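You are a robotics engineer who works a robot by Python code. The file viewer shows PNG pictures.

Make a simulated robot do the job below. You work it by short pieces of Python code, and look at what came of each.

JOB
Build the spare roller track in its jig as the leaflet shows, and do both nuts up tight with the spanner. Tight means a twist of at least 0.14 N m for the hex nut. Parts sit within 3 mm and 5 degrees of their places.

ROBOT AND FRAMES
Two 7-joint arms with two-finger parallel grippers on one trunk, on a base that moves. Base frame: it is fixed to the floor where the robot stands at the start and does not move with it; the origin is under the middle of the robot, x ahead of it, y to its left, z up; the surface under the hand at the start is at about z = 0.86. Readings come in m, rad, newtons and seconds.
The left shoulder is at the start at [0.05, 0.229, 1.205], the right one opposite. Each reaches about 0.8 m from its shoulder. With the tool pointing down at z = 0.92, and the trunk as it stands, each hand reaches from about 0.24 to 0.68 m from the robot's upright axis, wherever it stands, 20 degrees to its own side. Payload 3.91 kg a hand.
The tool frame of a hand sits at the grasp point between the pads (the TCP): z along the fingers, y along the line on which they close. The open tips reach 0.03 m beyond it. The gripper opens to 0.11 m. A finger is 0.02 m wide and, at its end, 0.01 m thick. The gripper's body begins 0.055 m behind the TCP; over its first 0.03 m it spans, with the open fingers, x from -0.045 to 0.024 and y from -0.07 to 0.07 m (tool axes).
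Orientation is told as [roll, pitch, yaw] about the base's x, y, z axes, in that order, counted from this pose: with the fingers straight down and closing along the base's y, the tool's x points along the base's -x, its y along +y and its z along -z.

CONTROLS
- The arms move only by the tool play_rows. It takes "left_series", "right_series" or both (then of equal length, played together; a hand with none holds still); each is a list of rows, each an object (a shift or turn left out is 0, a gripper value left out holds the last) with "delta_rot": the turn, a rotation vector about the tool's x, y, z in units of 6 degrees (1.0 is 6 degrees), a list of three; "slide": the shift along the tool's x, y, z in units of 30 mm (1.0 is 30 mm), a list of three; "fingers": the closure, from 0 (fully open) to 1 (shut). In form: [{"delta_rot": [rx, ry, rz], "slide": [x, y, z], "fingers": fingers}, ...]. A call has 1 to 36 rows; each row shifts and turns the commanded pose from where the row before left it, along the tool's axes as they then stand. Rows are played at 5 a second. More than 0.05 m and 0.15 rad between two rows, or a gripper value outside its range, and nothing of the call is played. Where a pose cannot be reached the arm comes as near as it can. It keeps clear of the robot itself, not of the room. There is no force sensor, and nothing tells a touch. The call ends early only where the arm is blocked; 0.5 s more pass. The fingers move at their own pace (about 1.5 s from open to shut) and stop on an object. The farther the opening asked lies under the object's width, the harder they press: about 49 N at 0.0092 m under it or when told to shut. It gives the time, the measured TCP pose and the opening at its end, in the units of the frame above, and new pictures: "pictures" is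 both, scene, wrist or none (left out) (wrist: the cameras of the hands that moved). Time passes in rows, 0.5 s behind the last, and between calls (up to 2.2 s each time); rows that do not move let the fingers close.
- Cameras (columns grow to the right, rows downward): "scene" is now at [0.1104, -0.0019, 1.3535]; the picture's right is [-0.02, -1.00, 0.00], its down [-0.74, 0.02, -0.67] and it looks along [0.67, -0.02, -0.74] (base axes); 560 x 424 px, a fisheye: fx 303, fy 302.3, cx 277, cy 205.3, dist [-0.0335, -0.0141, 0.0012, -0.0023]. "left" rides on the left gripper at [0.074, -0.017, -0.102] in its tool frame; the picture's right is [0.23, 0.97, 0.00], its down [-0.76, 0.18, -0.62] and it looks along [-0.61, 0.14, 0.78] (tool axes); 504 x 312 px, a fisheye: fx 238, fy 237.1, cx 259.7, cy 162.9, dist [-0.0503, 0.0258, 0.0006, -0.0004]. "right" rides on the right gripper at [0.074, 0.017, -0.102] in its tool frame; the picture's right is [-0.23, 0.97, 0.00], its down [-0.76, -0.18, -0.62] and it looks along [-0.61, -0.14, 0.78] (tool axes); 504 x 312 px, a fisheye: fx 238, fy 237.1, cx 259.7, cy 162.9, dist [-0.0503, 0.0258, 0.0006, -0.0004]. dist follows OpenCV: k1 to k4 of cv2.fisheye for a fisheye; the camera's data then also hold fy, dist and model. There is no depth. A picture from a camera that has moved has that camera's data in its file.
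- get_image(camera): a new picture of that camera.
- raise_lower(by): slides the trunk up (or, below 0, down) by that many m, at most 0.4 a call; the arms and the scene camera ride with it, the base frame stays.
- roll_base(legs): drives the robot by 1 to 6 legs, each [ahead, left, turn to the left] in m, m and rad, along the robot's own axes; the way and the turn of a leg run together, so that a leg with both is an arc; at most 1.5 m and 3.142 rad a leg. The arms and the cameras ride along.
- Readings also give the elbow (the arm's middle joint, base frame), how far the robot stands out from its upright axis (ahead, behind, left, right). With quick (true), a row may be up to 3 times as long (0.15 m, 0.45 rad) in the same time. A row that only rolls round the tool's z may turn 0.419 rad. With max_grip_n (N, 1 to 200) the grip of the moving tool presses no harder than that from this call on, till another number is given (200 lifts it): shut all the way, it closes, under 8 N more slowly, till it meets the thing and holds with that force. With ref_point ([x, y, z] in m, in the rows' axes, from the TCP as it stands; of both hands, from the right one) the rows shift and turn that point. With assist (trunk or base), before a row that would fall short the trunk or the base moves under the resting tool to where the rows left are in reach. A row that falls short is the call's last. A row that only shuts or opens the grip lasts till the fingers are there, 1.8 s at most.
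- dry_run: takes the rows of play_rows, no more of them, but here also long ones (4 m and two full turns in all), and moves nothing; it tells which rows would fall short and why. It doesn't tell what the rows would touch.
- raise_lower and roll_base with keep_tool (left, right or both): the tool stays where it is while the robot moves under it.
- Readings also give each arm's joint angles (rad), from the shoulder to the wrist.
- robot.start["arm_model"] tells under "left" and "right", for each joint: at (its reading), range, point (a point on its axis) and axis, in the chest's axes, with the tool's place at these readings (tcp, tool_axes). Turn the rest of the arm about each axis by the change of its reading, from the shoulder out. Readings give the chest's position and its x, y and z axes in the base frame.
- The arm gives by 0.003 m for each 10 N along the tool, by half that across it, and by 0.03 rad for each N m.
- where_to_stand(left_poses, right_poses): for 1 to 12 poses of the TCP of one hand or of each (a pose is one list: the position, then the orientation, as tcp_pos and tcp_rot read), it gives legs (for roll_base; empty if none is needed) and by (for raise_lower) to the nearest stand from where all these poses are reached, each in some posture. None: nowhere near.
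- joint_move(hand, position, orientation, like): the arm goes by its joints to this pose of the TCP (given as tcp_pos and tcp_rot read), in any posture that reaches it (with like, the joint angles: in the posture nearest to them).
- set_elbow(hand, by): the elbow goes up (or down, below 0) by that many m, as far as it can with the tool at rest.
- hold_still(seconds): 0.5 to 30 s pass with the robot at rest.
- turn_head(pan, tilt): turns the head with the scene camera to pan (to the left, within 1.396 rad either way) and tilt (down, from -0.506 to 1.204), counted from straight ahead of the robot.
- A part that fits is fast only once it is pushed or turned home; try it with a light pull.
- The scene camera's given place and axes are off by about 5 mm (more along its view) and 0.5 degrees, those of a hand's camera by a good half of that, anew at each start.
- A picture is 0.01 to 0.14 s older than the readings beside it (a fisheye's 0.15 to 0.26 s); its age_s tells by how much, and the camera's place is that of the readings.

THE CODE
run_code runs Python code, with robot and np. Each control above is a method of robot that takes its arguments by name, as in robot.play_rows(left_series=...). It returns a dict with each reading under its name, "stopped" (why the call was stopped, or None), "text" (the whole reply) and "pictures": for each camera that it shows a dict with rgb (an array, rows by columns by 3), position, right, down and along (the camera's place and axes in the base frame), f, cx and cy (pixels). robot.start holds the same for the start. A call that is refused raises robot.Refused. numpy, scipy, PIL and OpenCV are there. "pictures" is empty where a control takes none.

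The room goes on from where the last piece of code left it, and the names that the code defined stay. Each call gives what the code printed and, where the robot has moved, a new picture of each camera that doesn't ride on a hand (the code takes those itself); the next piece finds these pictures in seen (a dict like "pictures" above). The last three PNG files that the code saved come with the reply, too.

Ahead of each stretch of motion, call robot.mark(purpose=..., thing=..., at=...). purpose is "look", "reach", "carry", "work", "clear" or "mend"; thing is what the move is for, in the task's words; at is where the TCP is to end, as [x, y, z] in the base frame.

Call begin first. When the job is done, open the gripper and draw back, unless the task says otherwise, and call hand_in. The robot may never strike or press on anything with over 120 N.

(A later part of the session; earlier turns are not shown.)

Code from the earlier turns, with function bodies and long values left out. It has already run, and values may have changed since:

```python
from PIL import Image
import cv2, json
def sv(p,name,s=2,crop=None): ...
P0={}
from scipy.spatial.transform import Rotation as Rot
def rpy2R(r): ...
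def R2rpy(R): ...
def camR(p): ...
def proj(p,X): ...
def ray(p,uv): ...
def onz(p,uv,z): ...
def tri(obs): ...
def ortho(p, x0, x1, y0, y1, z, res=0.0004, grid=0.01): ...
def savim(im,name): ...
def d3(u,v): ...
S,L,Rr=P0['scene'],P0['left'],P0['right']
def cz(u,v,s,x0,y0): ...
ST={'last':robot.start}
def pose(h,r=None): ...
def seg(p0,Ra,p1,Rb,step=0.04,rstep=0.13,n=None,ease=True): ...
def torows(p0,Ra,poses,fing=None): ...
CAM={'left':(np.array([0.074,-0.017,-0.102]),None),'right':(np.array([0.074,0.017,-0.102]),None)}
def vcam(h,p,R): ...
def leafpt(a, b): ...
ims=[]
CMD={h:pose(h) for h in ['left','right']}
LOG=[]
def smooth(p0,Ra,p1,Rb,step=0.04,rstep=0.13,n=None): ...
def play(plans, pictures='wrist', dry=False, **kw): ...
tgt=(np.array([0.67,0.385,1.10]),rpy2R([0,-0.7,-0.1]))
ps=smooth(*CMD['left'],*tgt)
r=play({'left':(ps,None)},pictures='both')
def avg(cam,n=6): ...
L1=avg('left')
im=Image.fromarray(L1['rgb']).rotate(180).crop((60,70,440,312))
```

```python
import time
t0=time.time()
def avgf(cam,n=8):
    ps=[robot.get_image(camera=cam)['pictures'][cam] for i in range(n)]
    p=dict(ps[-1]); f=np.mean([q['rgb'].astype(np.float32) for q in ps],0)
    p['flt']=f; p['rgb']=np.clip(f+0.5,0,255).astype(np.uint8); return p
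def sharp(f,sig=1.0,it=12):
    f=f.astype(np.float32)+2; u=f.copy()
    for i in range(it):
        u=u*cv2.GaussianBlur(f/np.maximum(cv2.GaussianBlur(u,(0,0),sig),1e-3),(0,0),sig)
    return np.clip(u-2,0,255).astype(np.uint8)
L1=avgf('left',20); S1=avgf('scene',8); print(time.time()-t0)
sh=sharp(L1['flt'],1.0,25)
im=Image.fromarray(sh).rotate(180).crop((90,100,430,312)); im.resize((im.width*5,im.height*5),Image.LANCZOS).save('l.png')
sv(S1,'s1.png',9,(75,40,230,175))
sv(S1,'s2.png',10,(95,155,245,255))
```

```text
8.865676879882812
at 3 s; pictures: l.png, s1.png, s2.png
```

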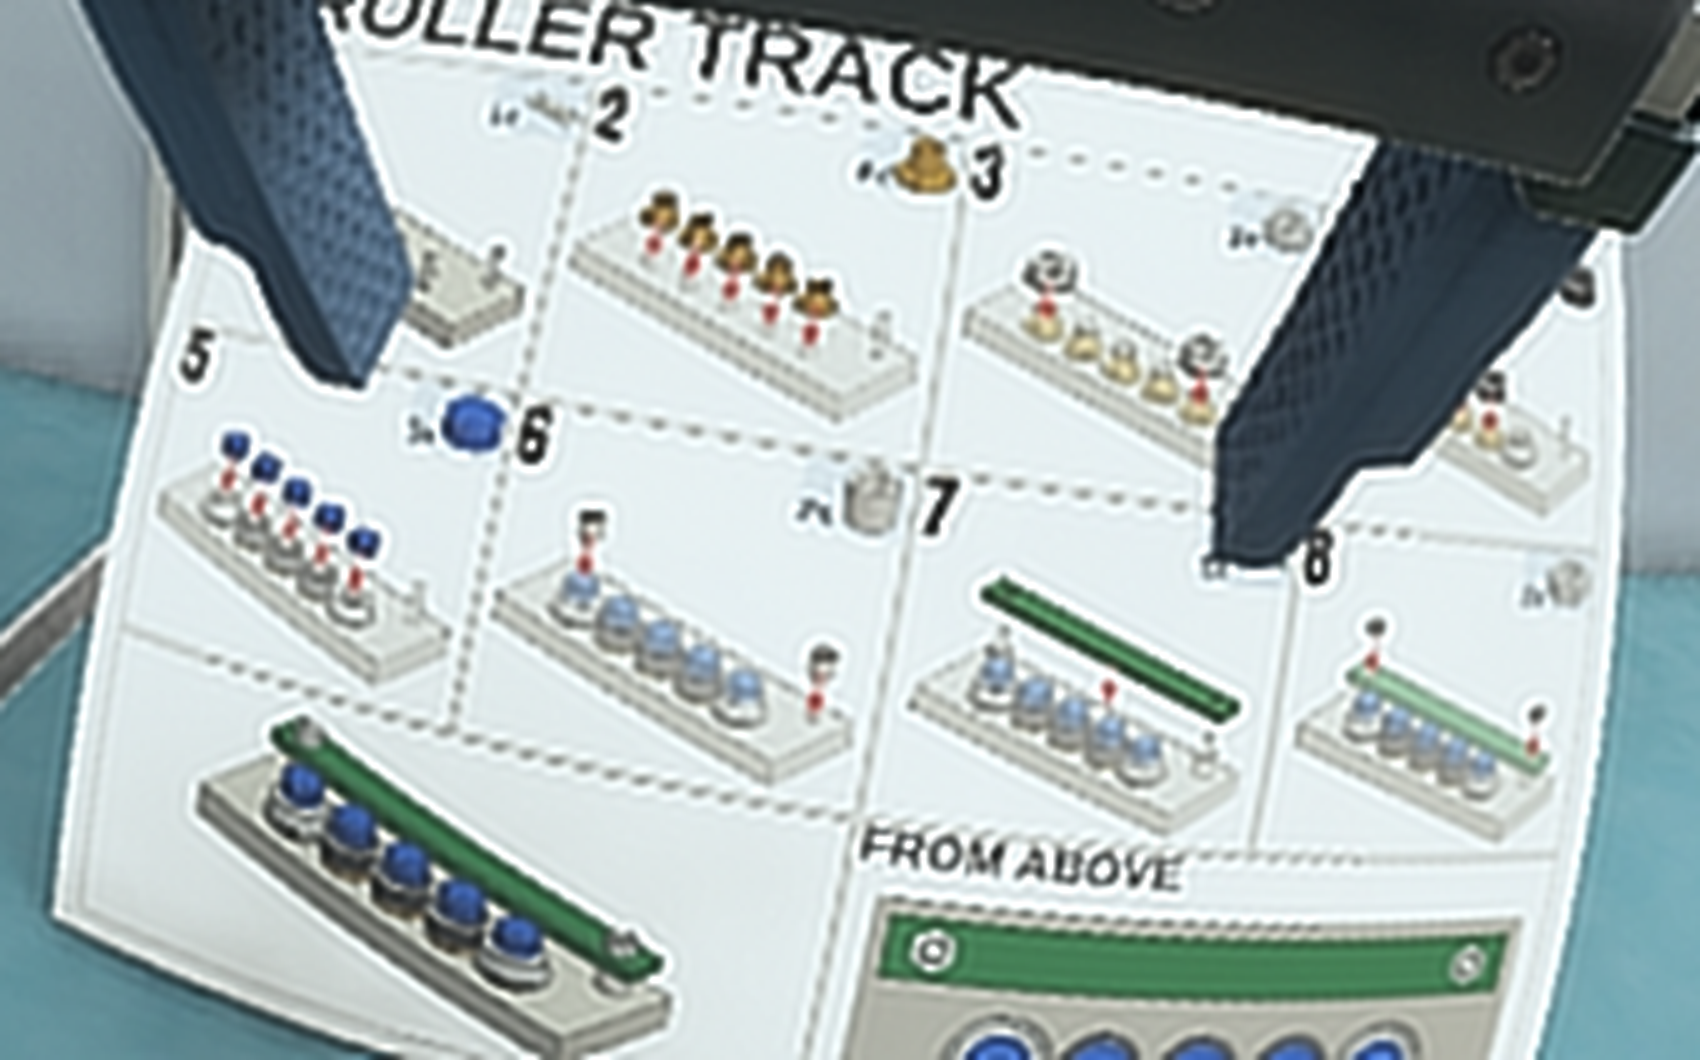

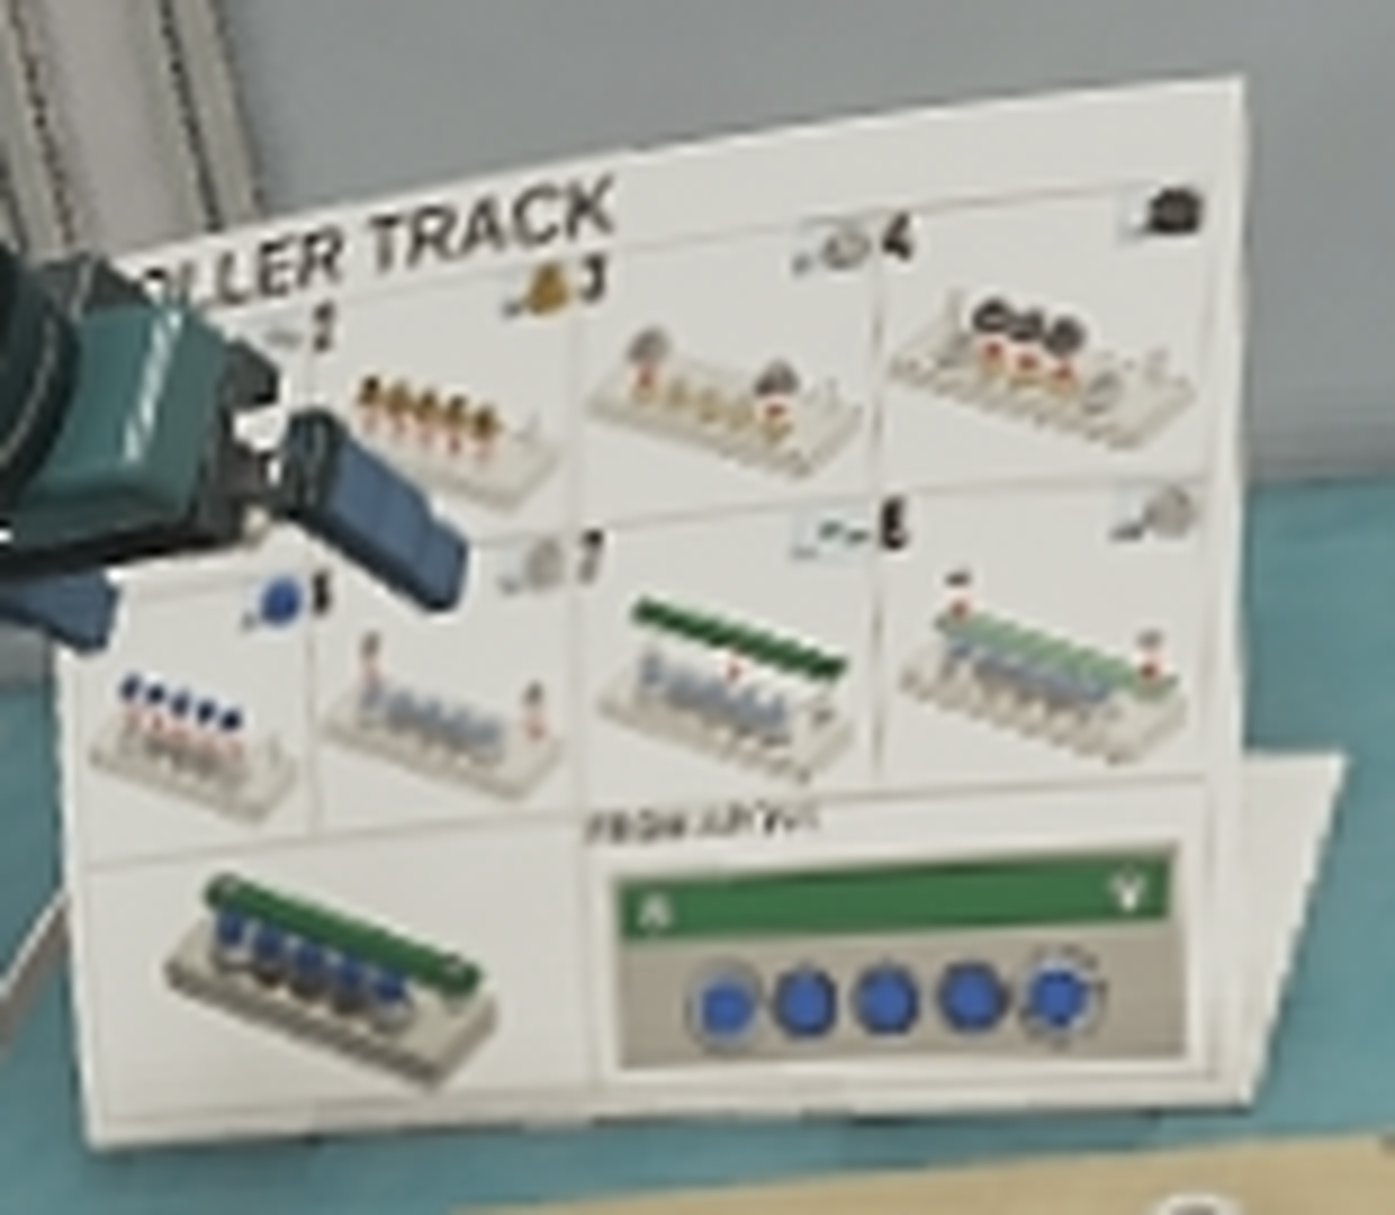

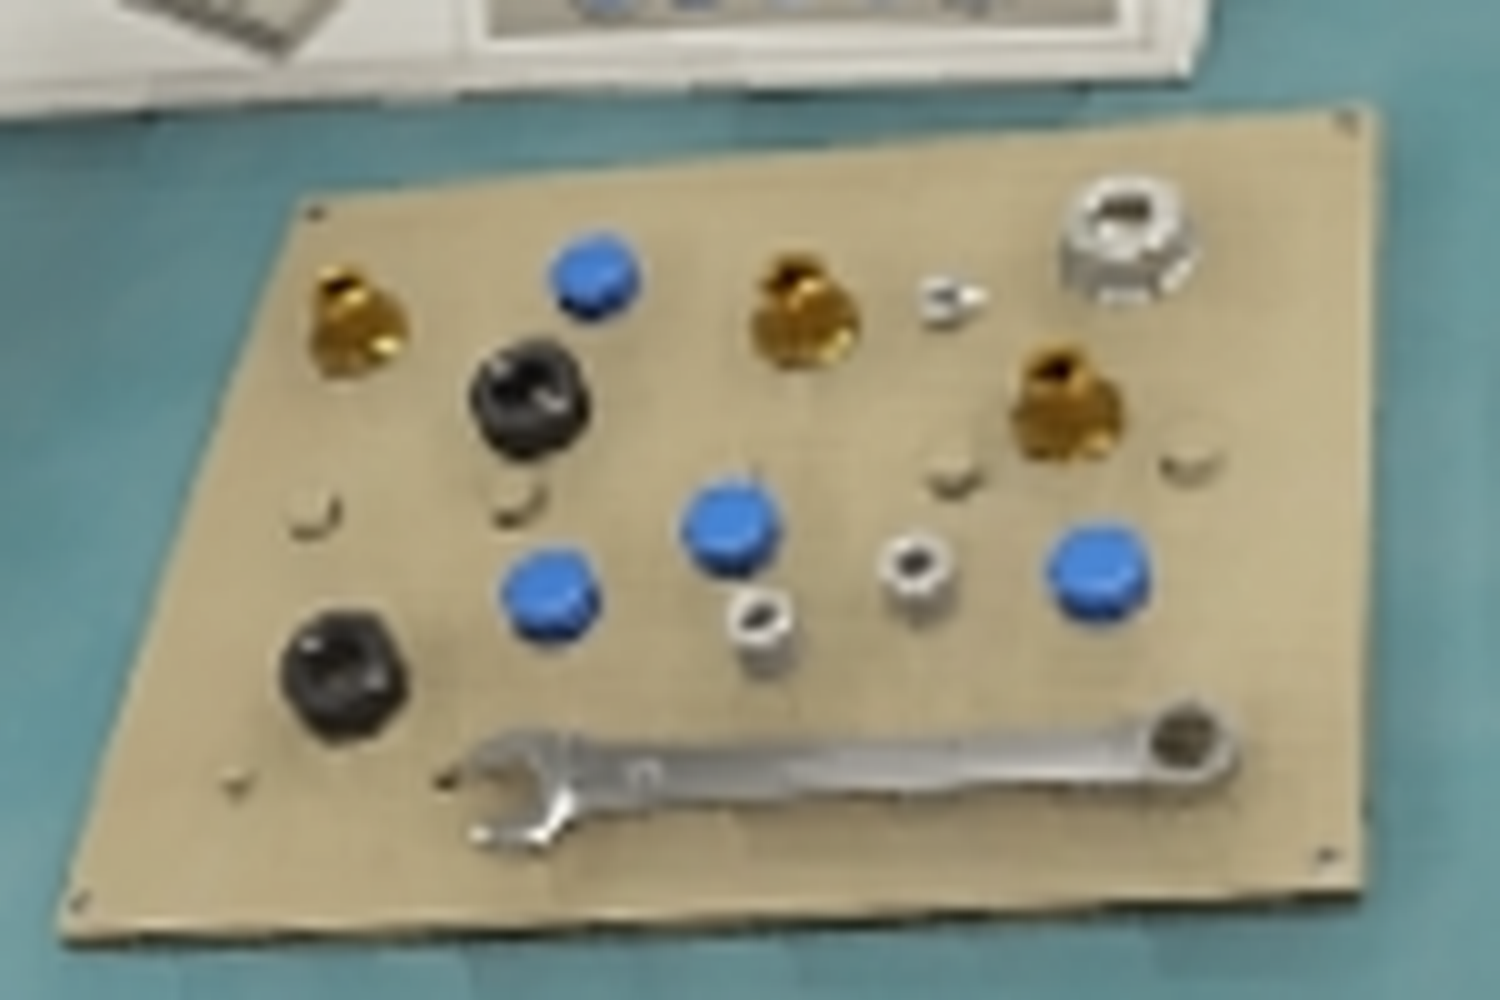

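```python
p,R=pose('left'); print(R.T@(L1['position']-p)); print(R.T@camR(L1)); print(CAM['left'][1])
p,R=pose('right'); R1=avgf('right',10); print(R.T@(R1['position']-p), R1['position'],P0['right']['position']); 
print(S1['position'],S['position'])
for h,pts in [('left',[(0.56,-0.016,0.92),(0.565,-0.154,0.92),(0.61,0.35,0.91),(0.60,-0.183,0.93)]),('right',[(0.56,-0.016,0.92),(0.565,-0.154,0.92),(0.65,-0.36,0.91),(0.53,-0.45,0.91)])]:
    for yaw in [-np.pi/2,0,np.pi/2]:
        r=robot.where_to_stand(**{h+'_poses':[list(q)+[0,0,yaw] for q in pts]})
        print(h,round(yaw,2),r['text'])
im=Image.fromarray(sharp(R1['flt'],1.0,15)).crop((80,90,400,240)); im.resize((im.width*5,im.height*5),Image.LANCZOS).save('l.png')
sv(S1,'s1.png',12,(240,160,380,235))
sv(S1,'s2.png',12,(355,150,490,240))
```

```text
[ 0.0745 -0.0181 -0.1035]
[[ 0.2274 -0.7609 -0.6077]
 [ 0.9738  0.177   0.1427]
 [-0.0011 -0.6242  0.7812]]
[[ 0.2263 -0.7617 -0.6072]
 [ 0.974   0.1788  0.1388]
 [ 0.0028 -0.6228  0.7824]]
[ 0.073   0.0166 -0.1032] [ 0.3173 -0.1285  1.2057] [ 0.3174 -0.1286  1.2057]
[ 0.1103 -0.0019  1.3535] [ 0.1104 -0.0019  1.3535]
left -1.57 legs: [[0.225, -0.15, 0.0]]
by: 0.0
left 0 legs: [[0.225, -0.15, 0.0]]
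by: 0.0
left 1.57 legs: [[0.225, -0.15, 0.0]]
by: 0.0
right -1.57 legs: [[0.15, 0.0, 0.0]]
by: 0.0
right 0 legs: [[0.15, 0.0, 0.0]]
by: 0.0
right 1.57 legs: [[0.15, 0.0, 0.0]]
by: 0.0
at 3 s; pictures: scene, l.png, s1.png, s2.png
```

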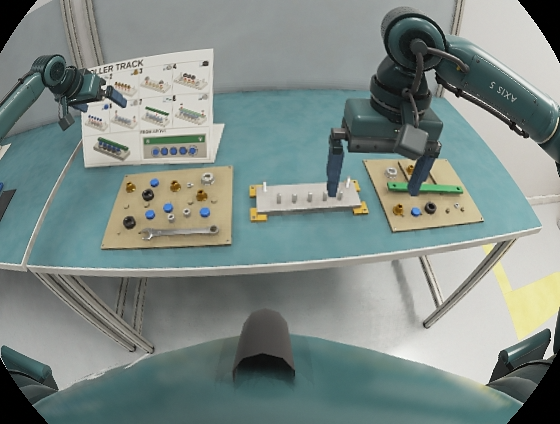

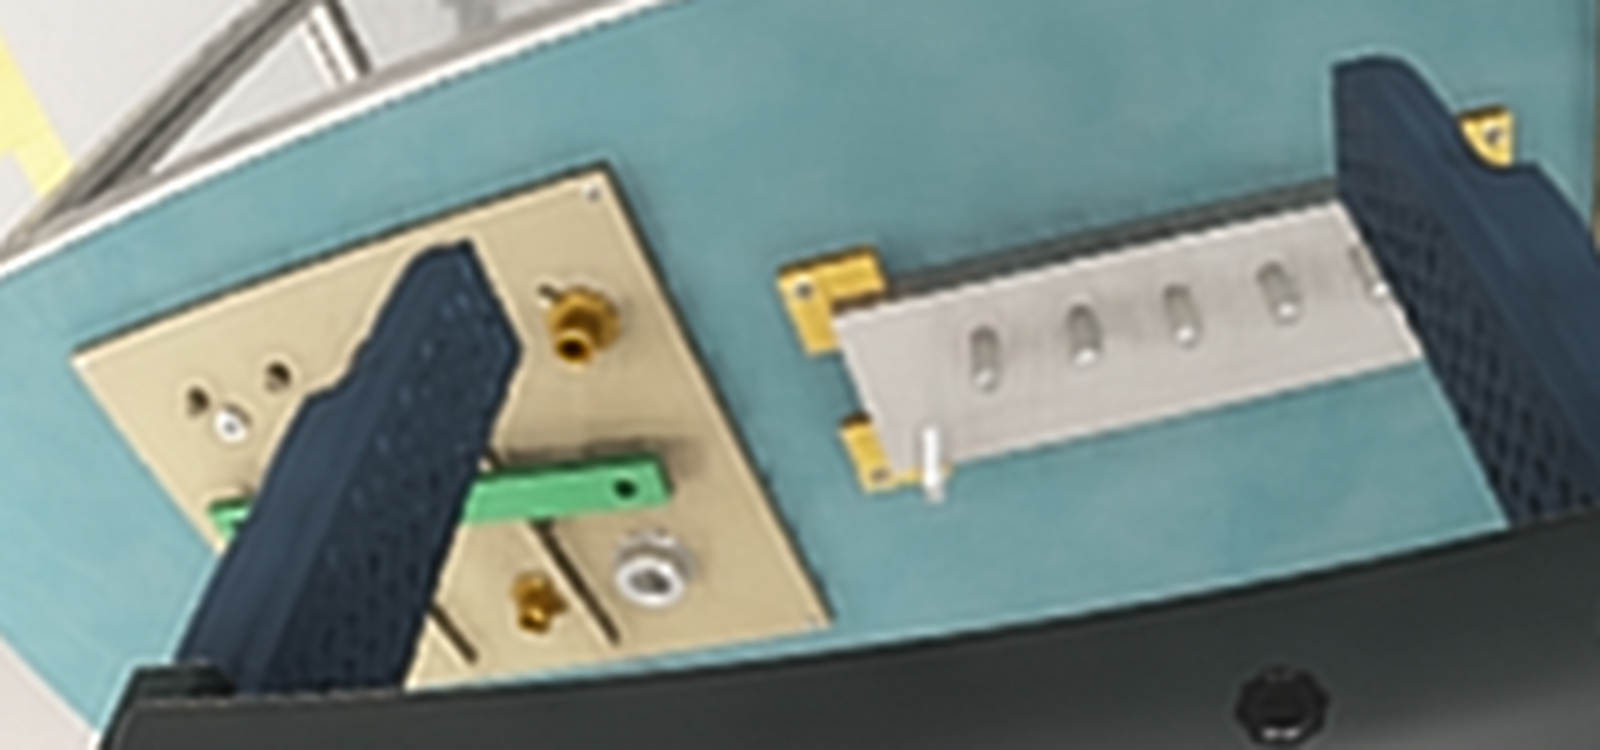

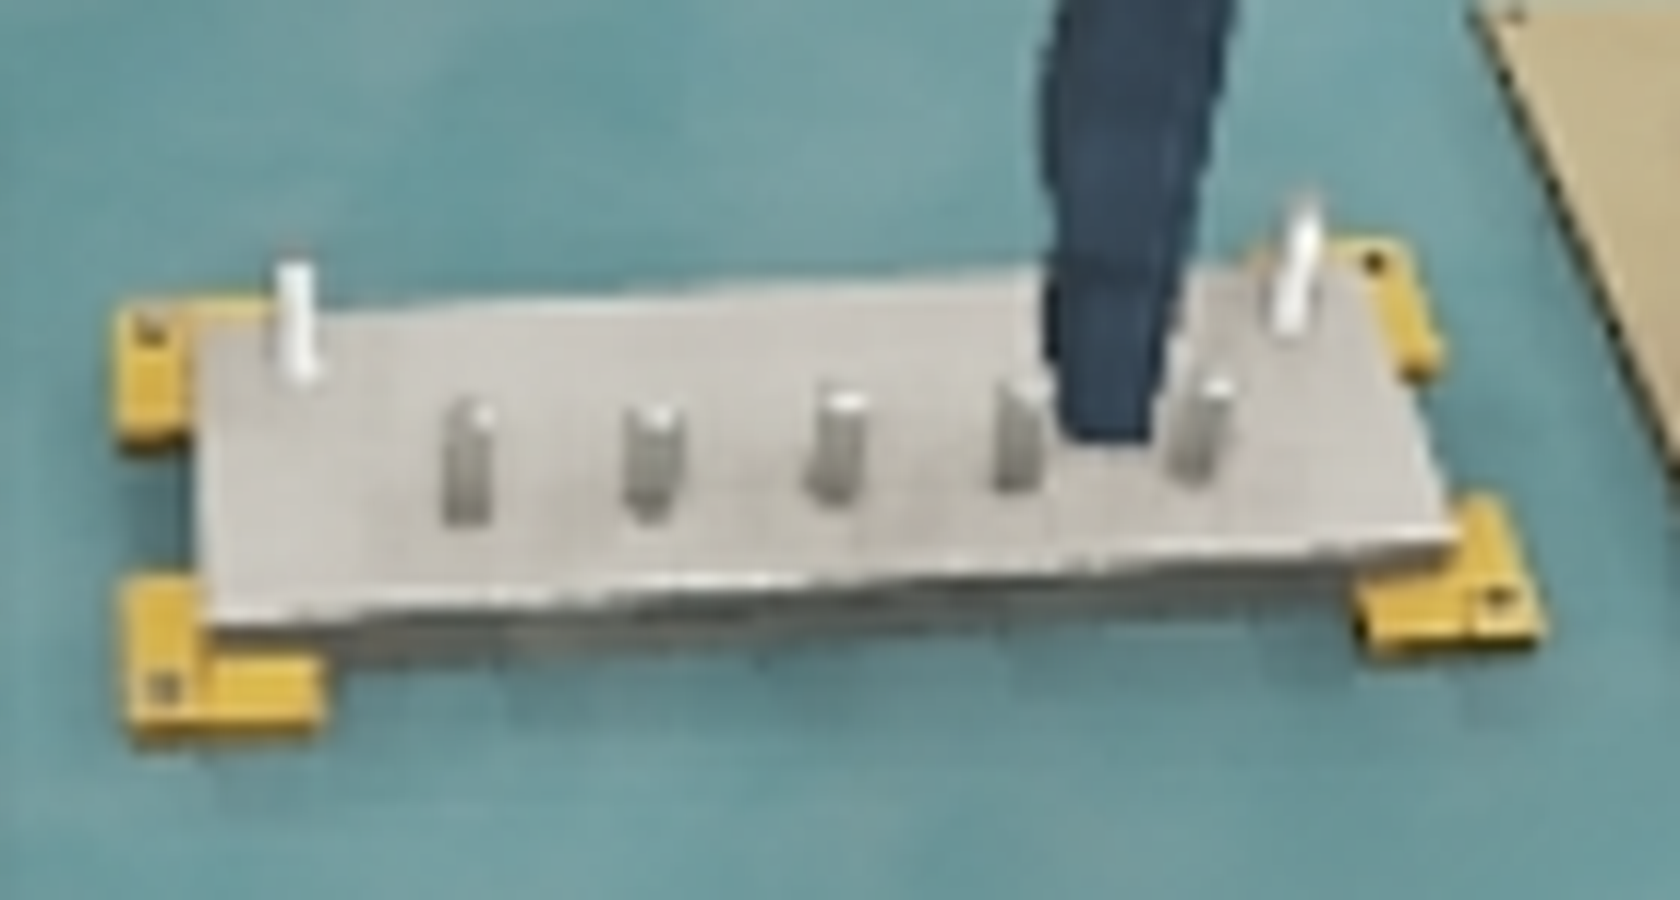

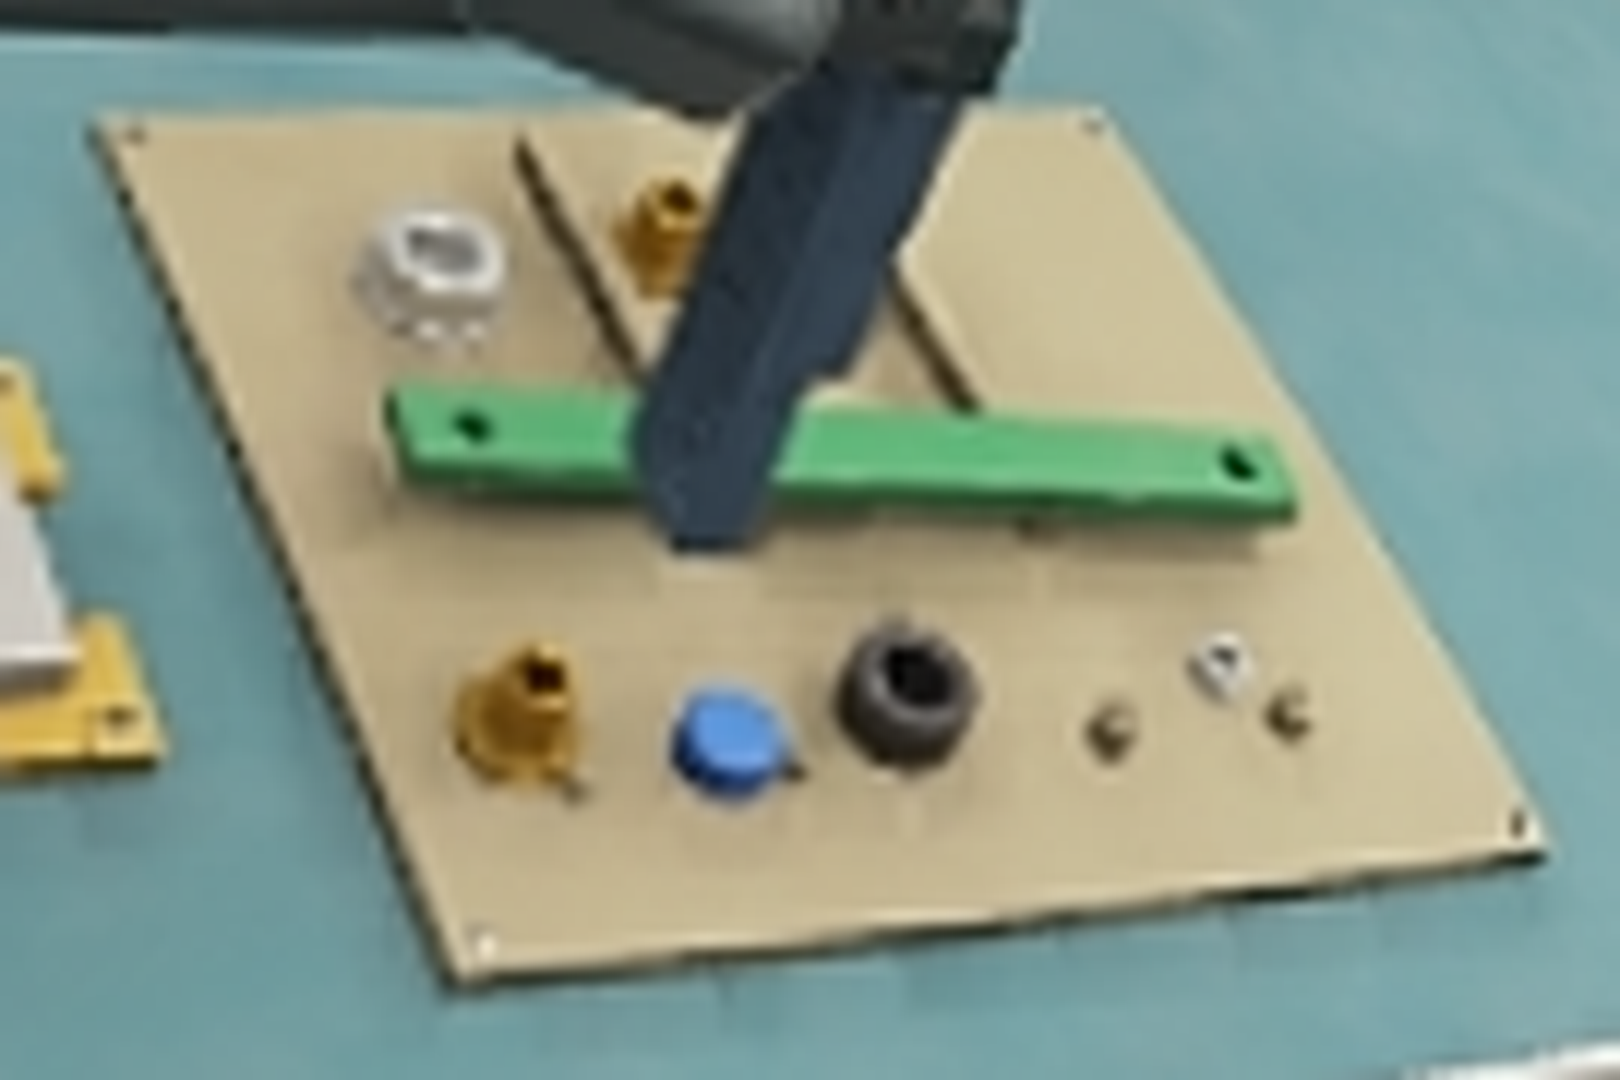

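```python
def c2(u,v): return cz(u,v,10,95,155)
def c3(u,v): return cz(u,v,12,355,150)
def c4(u,v): return cz(u,v,12,240,160)
rough={}
for n,uv,z in [('bushL1',c2(1070,420),0.867),('bushL2',c2(805,322),0.867),('bushL3',c2(358,330),0.867),
 ('steelL',c2(1125,225),0.883),('blackL1',c2(530,385),0.883),('blackL2',c2(338,660),0.883),
 ('capL1',c2(1098,562),0.878),('capL2',c2(730,517),0.878),('capL3',c2(548,585),0.878),('capL4',c2(595,266),0.878),
 ('sp1',c2(915,563),0.882),('sp2',c2(760,618),0.882),('nutL',c2(948,296),0.87),('ring',c2(1185,738),0.88),('jaw',c2(515,795),0.88),
 ('bushR1',c3(520,725),0.867),('bushR2',c3(662,250),0.867),('steelR',c3(445,250),0.883),('blackR',c3(912,678),0.883),('capR',c3(733,730),0.878),('nutR',c3(1225,660),0.87),
 ('railA',c3(472,425),0.885),('railB',c3(1238,462),0.885)]+[('pin%d'%(i+1),c4(*q),0.877) for i,q in enumerate([(466,510),(648,502),(830,490),(1015,478),(1192,468)])]+[('studL',c4(300,370),0.877),('studR',c4(1290,322),0.877)]:
    rough[n]=onz(S1,uv,z)[0]; print(n,rough[n])
print(onz(S1,[(130,350),(150,350),(427,325)],0))
def dry_way(h,way,off=np.zeros(3)):
    poses=[(np.array(p)-off,rpy2R([0,0,y])) for p,y in way]
    return robot.dry_run(**{h+'_series':torows(*CMD[h],poses)})['text']
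def at(n,z): return [rough[n][0],rough[n][1],z]
Y=-1.52
for off in [(0.13,-0.06,-0.08),(0.17,-0.06,0),(0.17,-0.06,-0.08),(0.17,-0.06,-0.14)]:
    off=np.array(off)
    wl=[(at('bushL3',1.0),Y),(at('bushL3',0.9),Y),(at('blackL2',0.9),Y),(at('steelL',0.9),Y),(at('pin1',0.91),Y),(at('studR',0.91),Y),(at('studR',1.0),Y),((0.62,-0.26,0.93),Y),((0.68,-0.18,0.93),Y),((0.48,0.19,0.9),Y)]
    wr=[(at('bushR2',1.0),Y),(at('bushR2',0.9),Y),(at('nutR',0.9),Y),(at('bushR1',0.9),Y),(at('pin4',0.91),Y),((0.6,-0.08,0.92),Y),((0.6,-0.08,1.0),Y)]
    print(off,'L:',dry_way('left',wl,off),'\nR:',dry_way('right',wr,off))
```

```text
bushL1 [0.5791 0.1586 0.867 ]
bushL2 [0.614  0.2308 0.867 ]
bushL3 [0.6173 0.3561 0.867 ]
steelL [0.6269 0.1497 0.883 ]
blackL1 [0.5796 0.2897 0.883 ]
blackL2 [0.4964 0.3151 0.883 ]
capL1 [0.5264 0.1426 0.878 ]
capL2 [0.5412 0.2303 0.878 ]
capL3 [0.5219 0.2705 0.878 ]
capL4 [0.625  0.2867 0.878 ]
sp1 [0.5234 0.1822 0.882 ]
sp2 [0.5084 0.2148 0.882 ]
nutL [0.6182 0.1944 0.87  ]
ring [0.4773 0.1176 0.88  ]
jaw [0.4624 0.2621 0.88  ]
bushR1 [ 0.5277 -0.2855  0.867 ]
bushR2 [ 0.6644 -0.3653  0.867 ]
steelR [ 0.6447 -0.3006  0.883 ]
blackR [ 0.5233 -0.3664  0.883 ]
capR [ 0.5156 -0.3243  0.878 ]
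nutR [ 0.5377 -0.4595  0.87  ]
railA [ 0.5903 -0.289   0.885 ]
railB [ 0.581  -0.4774  0.885 ]
pin1 [ 0.5486 -0.0151  0.877 ]
pin2 [ 0.5498 -0.0477  0.877 ]
pin3 [ 0.552  -0.0807  0.877 ]
pin4 [ 0.5543 -0.1148  0.877 ]
pin5 [ 0.5561 -0.1482  0.877 ]
studL [0.5846 0.0146 0.877 ]
studR [ 0.5941 -0.174   0.877 ]
[[ 0.4058  0.6992  0.    ]
 [ 0.4218  0.5905  0.    ]
 [ 0.5028 -0.7626  0.    ]]
[ 0.13 -0.06 -0.08] L: left hand would fall short: row 6, 7, 8, 9 (row 6: the arm would meet the other arm; short by 0.016 m and 0.0 rad; another posture of the arm reaches the last pose; with assist the robot looks for a place from which the rows are in reach) 
R: every row is in reach
[ 0.17 -0.06  0.  ] L: left hand would fall short: row 6, 7, 8, 9, 10 (row 6: the arm would meet the other arm; short by 0.083 m and 0.0 rad; another posture of the arm reaches the last pose; with assist the robot looks for a place from which the rows are in reach) 
R: every row is in reach
[ 0.17 -0.06 -0.08] L: left hand would fall short: row 6, 7, 8, 9, 10 (row 6: the arm would meet the other arm; short by 0.083 m and 0.0 rad; another posture of the arm reaches the last pose; with assist the robot looks for a place from which the rows are in reach) 
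R: every row is in reach
[ 0.17 -0.06 -0.14] L: left hand would fall short: row 6, 7, 8, 9, 10 (row 6: the arm would meet the other arm; short by 0.068 m and 0.0 rad; another posture of the arm reaches the last pose; with assist the robot looks for a place from which the rows are in reach) 
R: every row is in reach
at 3 s; pictures: scene
```

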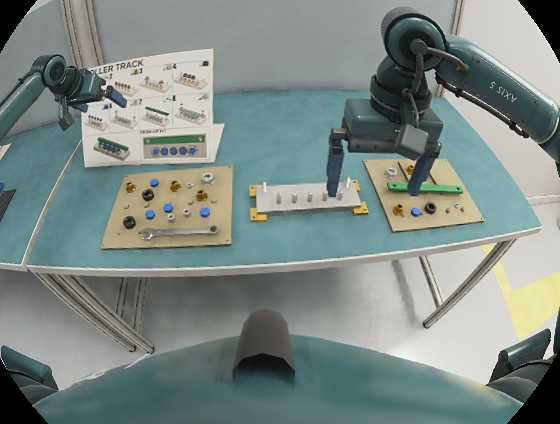

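```python
robot.mark(purpose='reach',thing='bushes on the trays',at=[0.54,-0.205,1.10])
r=robot.roll_base(legs=[[0.15,-0.06,0]],keep_tool='left')
print(r['text']); ST['last']=r
```

```text
t: 7.2
left_tcp_pos: [0.6701, 0.3847, 1.1005]
left_tcp_rot: [0.003, -0.701, -0.101]
left_opening: 0.1101
left_joint angles: [1.555, 1.442, -1.422, 1.778, 1.412, -1.025, 0.278]
left_elbow: [0.2613, 0.4753, 1.2051]
right_tcp_pos: [0.5421, -0.204, 1.1017]
right_tcp_rot: [0.0, 0.002, 0.0]
right_opening: 0.1099
right_joint angles: [1.67, 0.735, -1.391, 2.007, -1.396, 1.761, -1.847]
right_elbow: [0.4414, -0.4835, 1.2313]
trunk travel left (down, up): [-0.424, 0.079]
robot x, y, heading: [0.1485, -0.063, 0.004]
stands out: [0.551, 0.295, 0.591, 0.485]
chest position: [0.1514, -0.0592, 1.2047]
chest axes: [[1.0, 0.0009, 0.0002], [-0.0009, 1.0, -0.0001], [-0.0002, 0.0001, 1.0]]
head pan, tilt: [-0.023, 0.838]
at 7 s; pictures: scene
```

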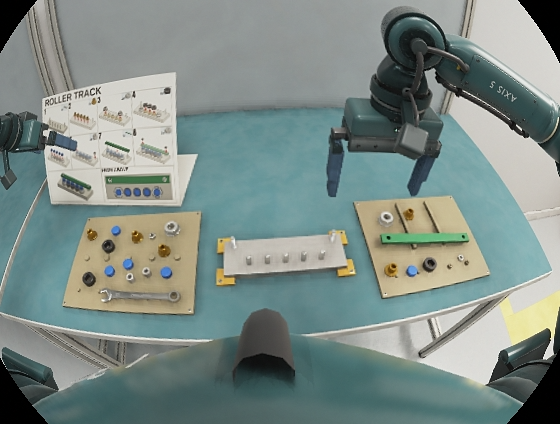

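```python
VIEWS={}
def snap(cam,name,n=8):
    p=avgf(cam,n); p['cam']=cam
    if cam!='scene':
        r=ST['last']; p['tcp']=pose(cam,r); p['q']=np.array(r[cam+'_joint angles']); p['open']=r[cam+'_opening']; p['cmd']=CMD[cam]; p['chest']=(np.array(r['chest position']),np.array(r['chest axes']))
    VIEWS[name]=p; return p
CMD['left']=pose('left'); CMD['right']=pose('right')
S2=snap('scene','S2'); R2=snap('right','R2',10)
sv(S2,'s1.png',10,(55,200,210,320))
sv(S2,'s2.png',11,(208,220,362,295))
sv(S2,'s3.png',11,(345,188,498,305))
```

```text
at 7 s; pictures: s1.png, s2.png, s3.png
```

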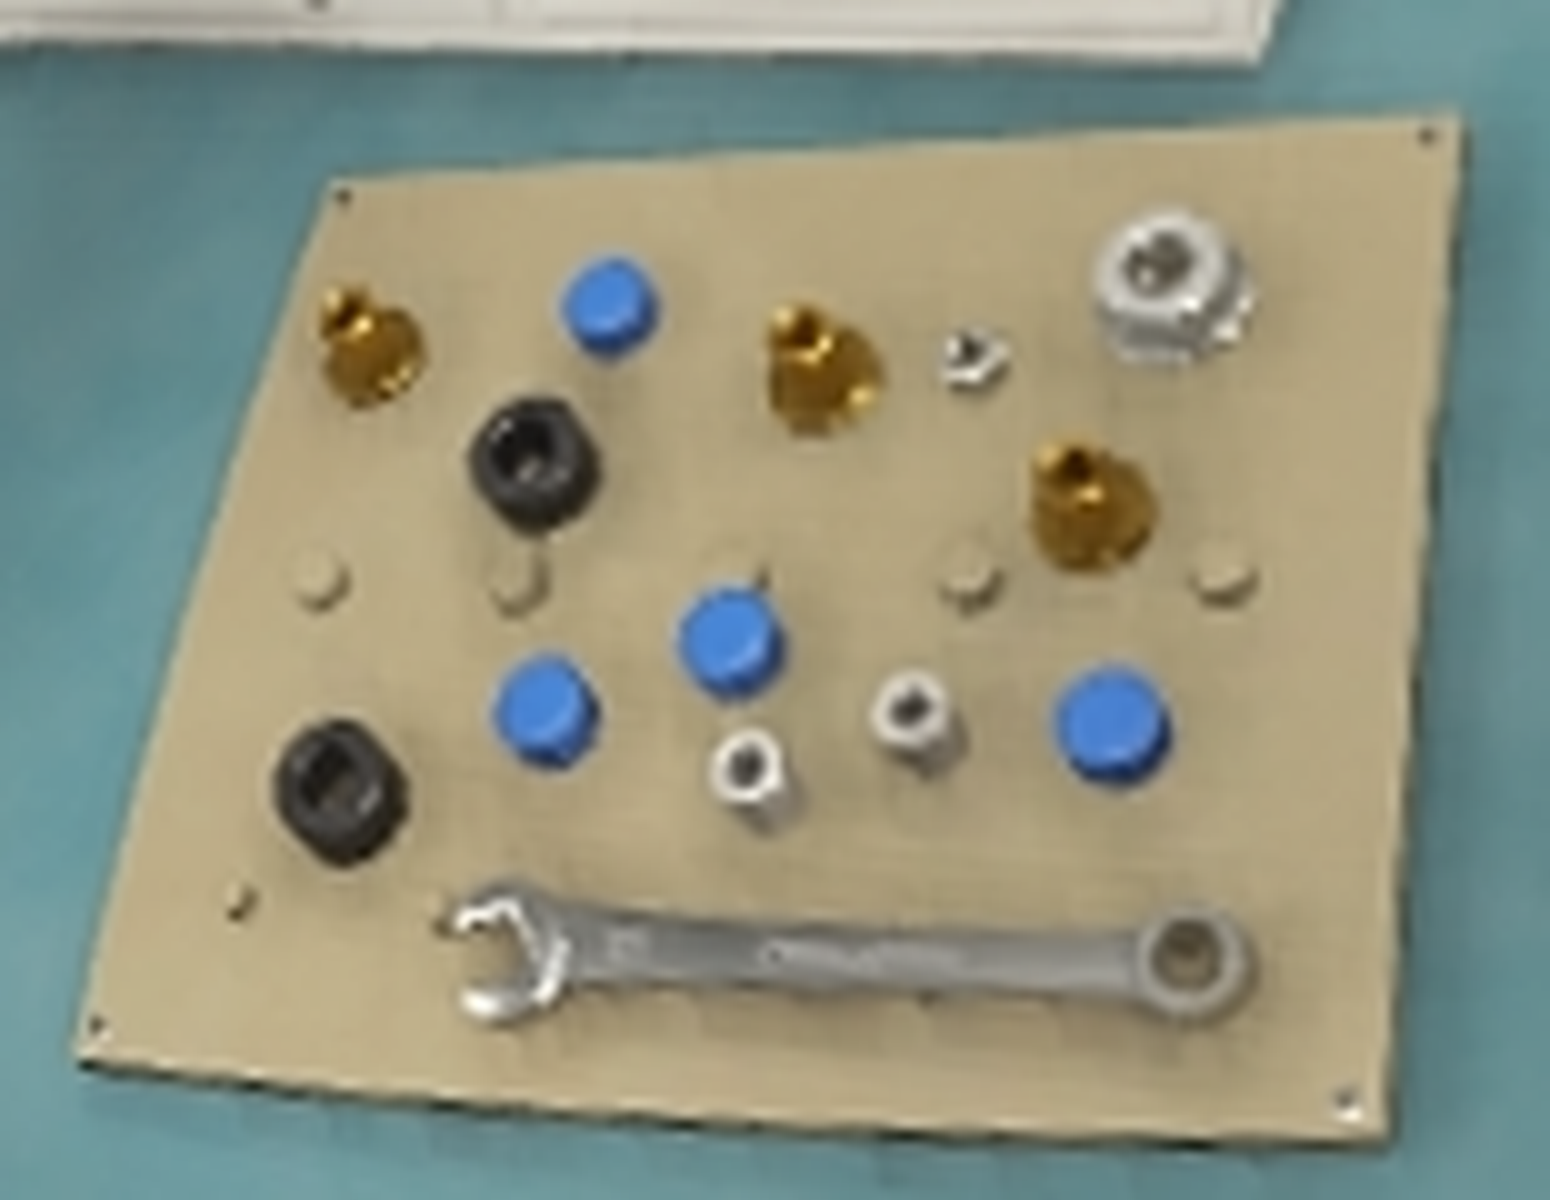

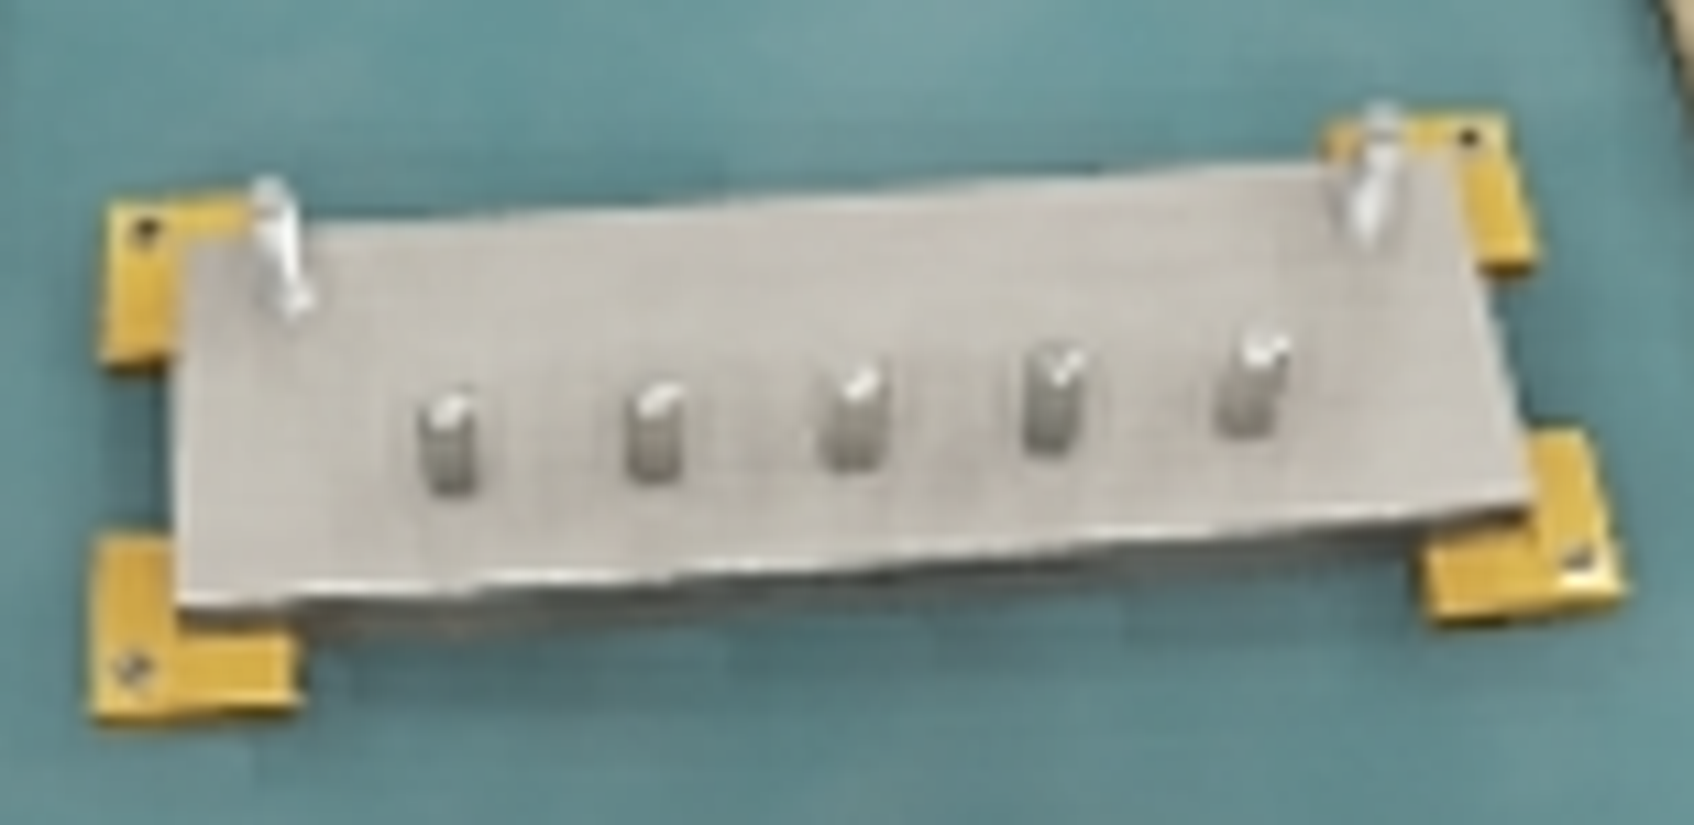

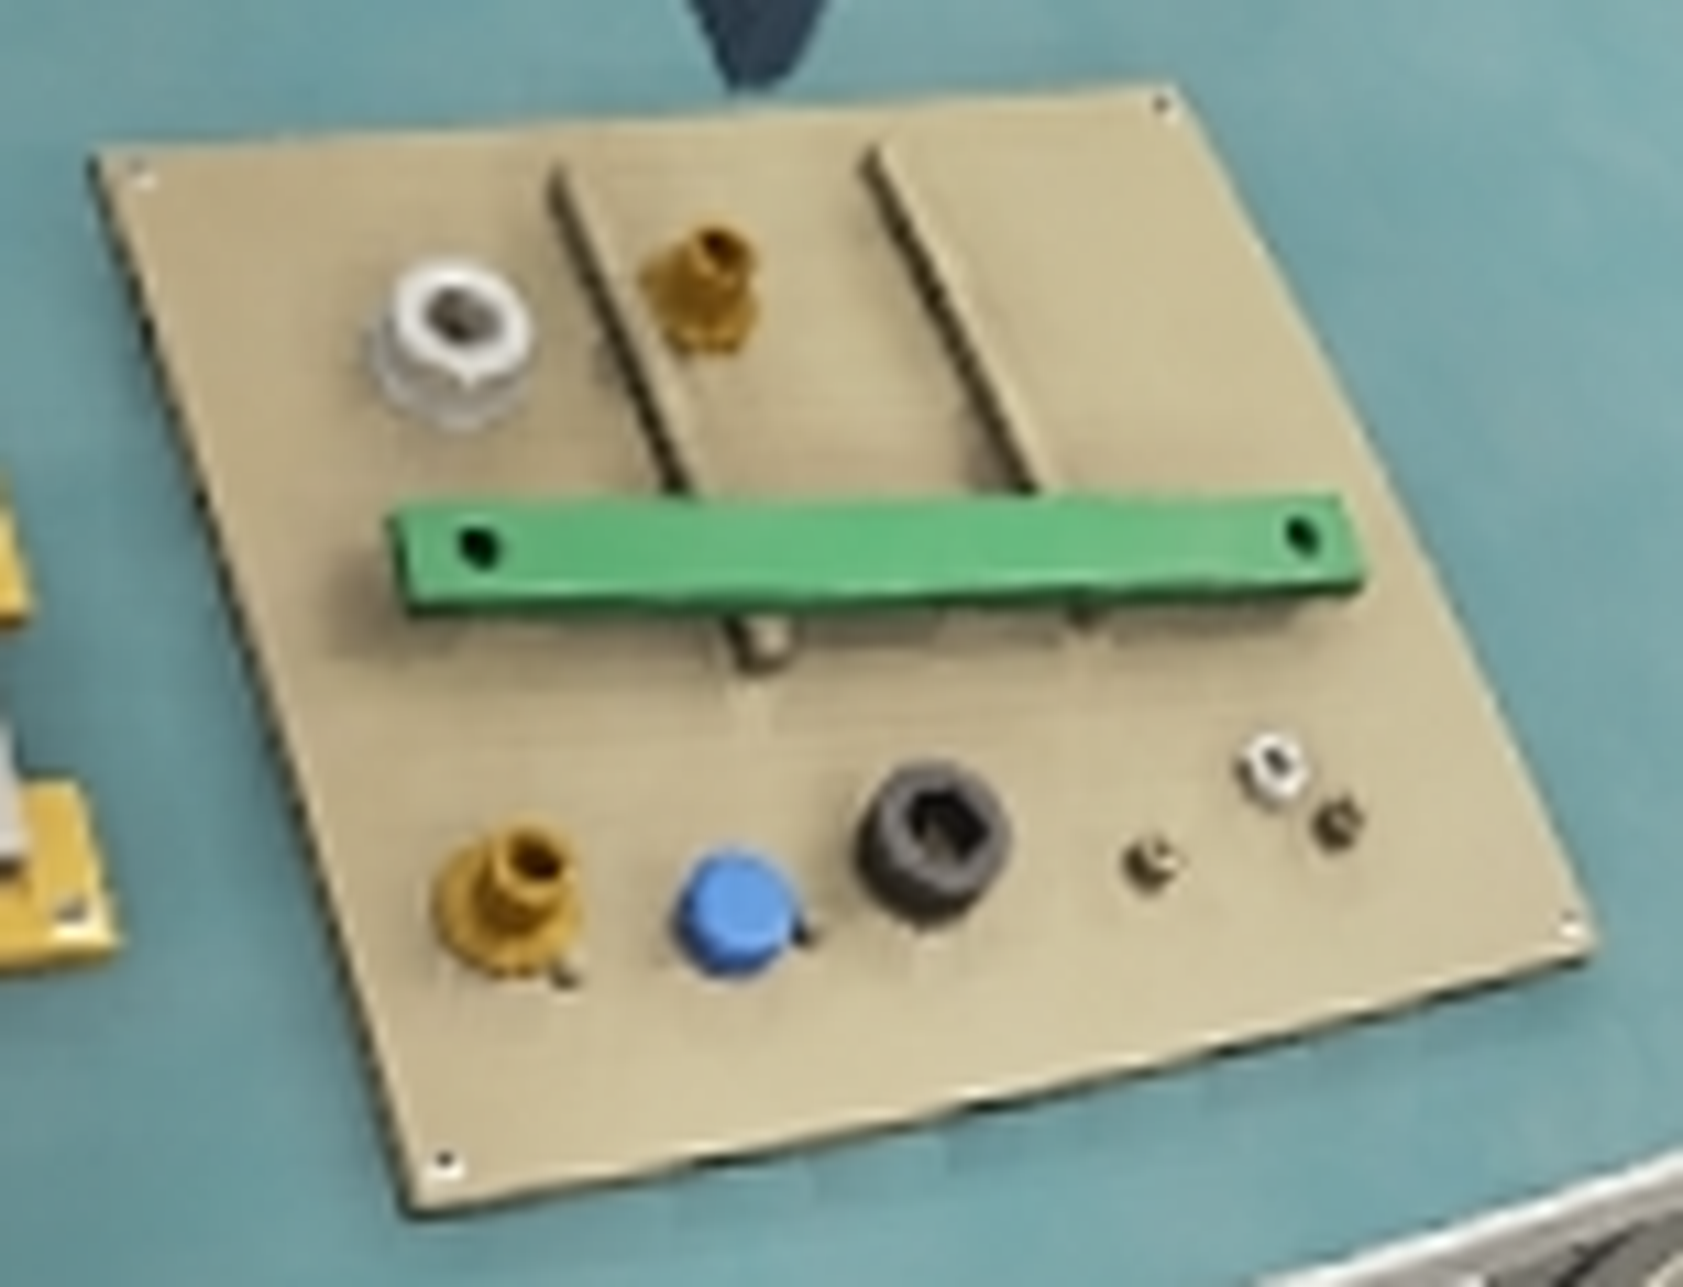

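```python
def show(p,name,crop=None,s=3,sh=12):
    im=Image.fromarray(sharp(p['flt'],1.0,sh) if sh else p['rgb'])
    if crop: im=im.crop(crop)
    im.resize((int(im.width*s),int(im.height*s)),Image.LANCZOS).save(name)
show(R2,'r.png')
sv(S2,'s1.png',10,(35,65,190,210))
```

```text
at 7 s; pictures: r.png, s1.png
```

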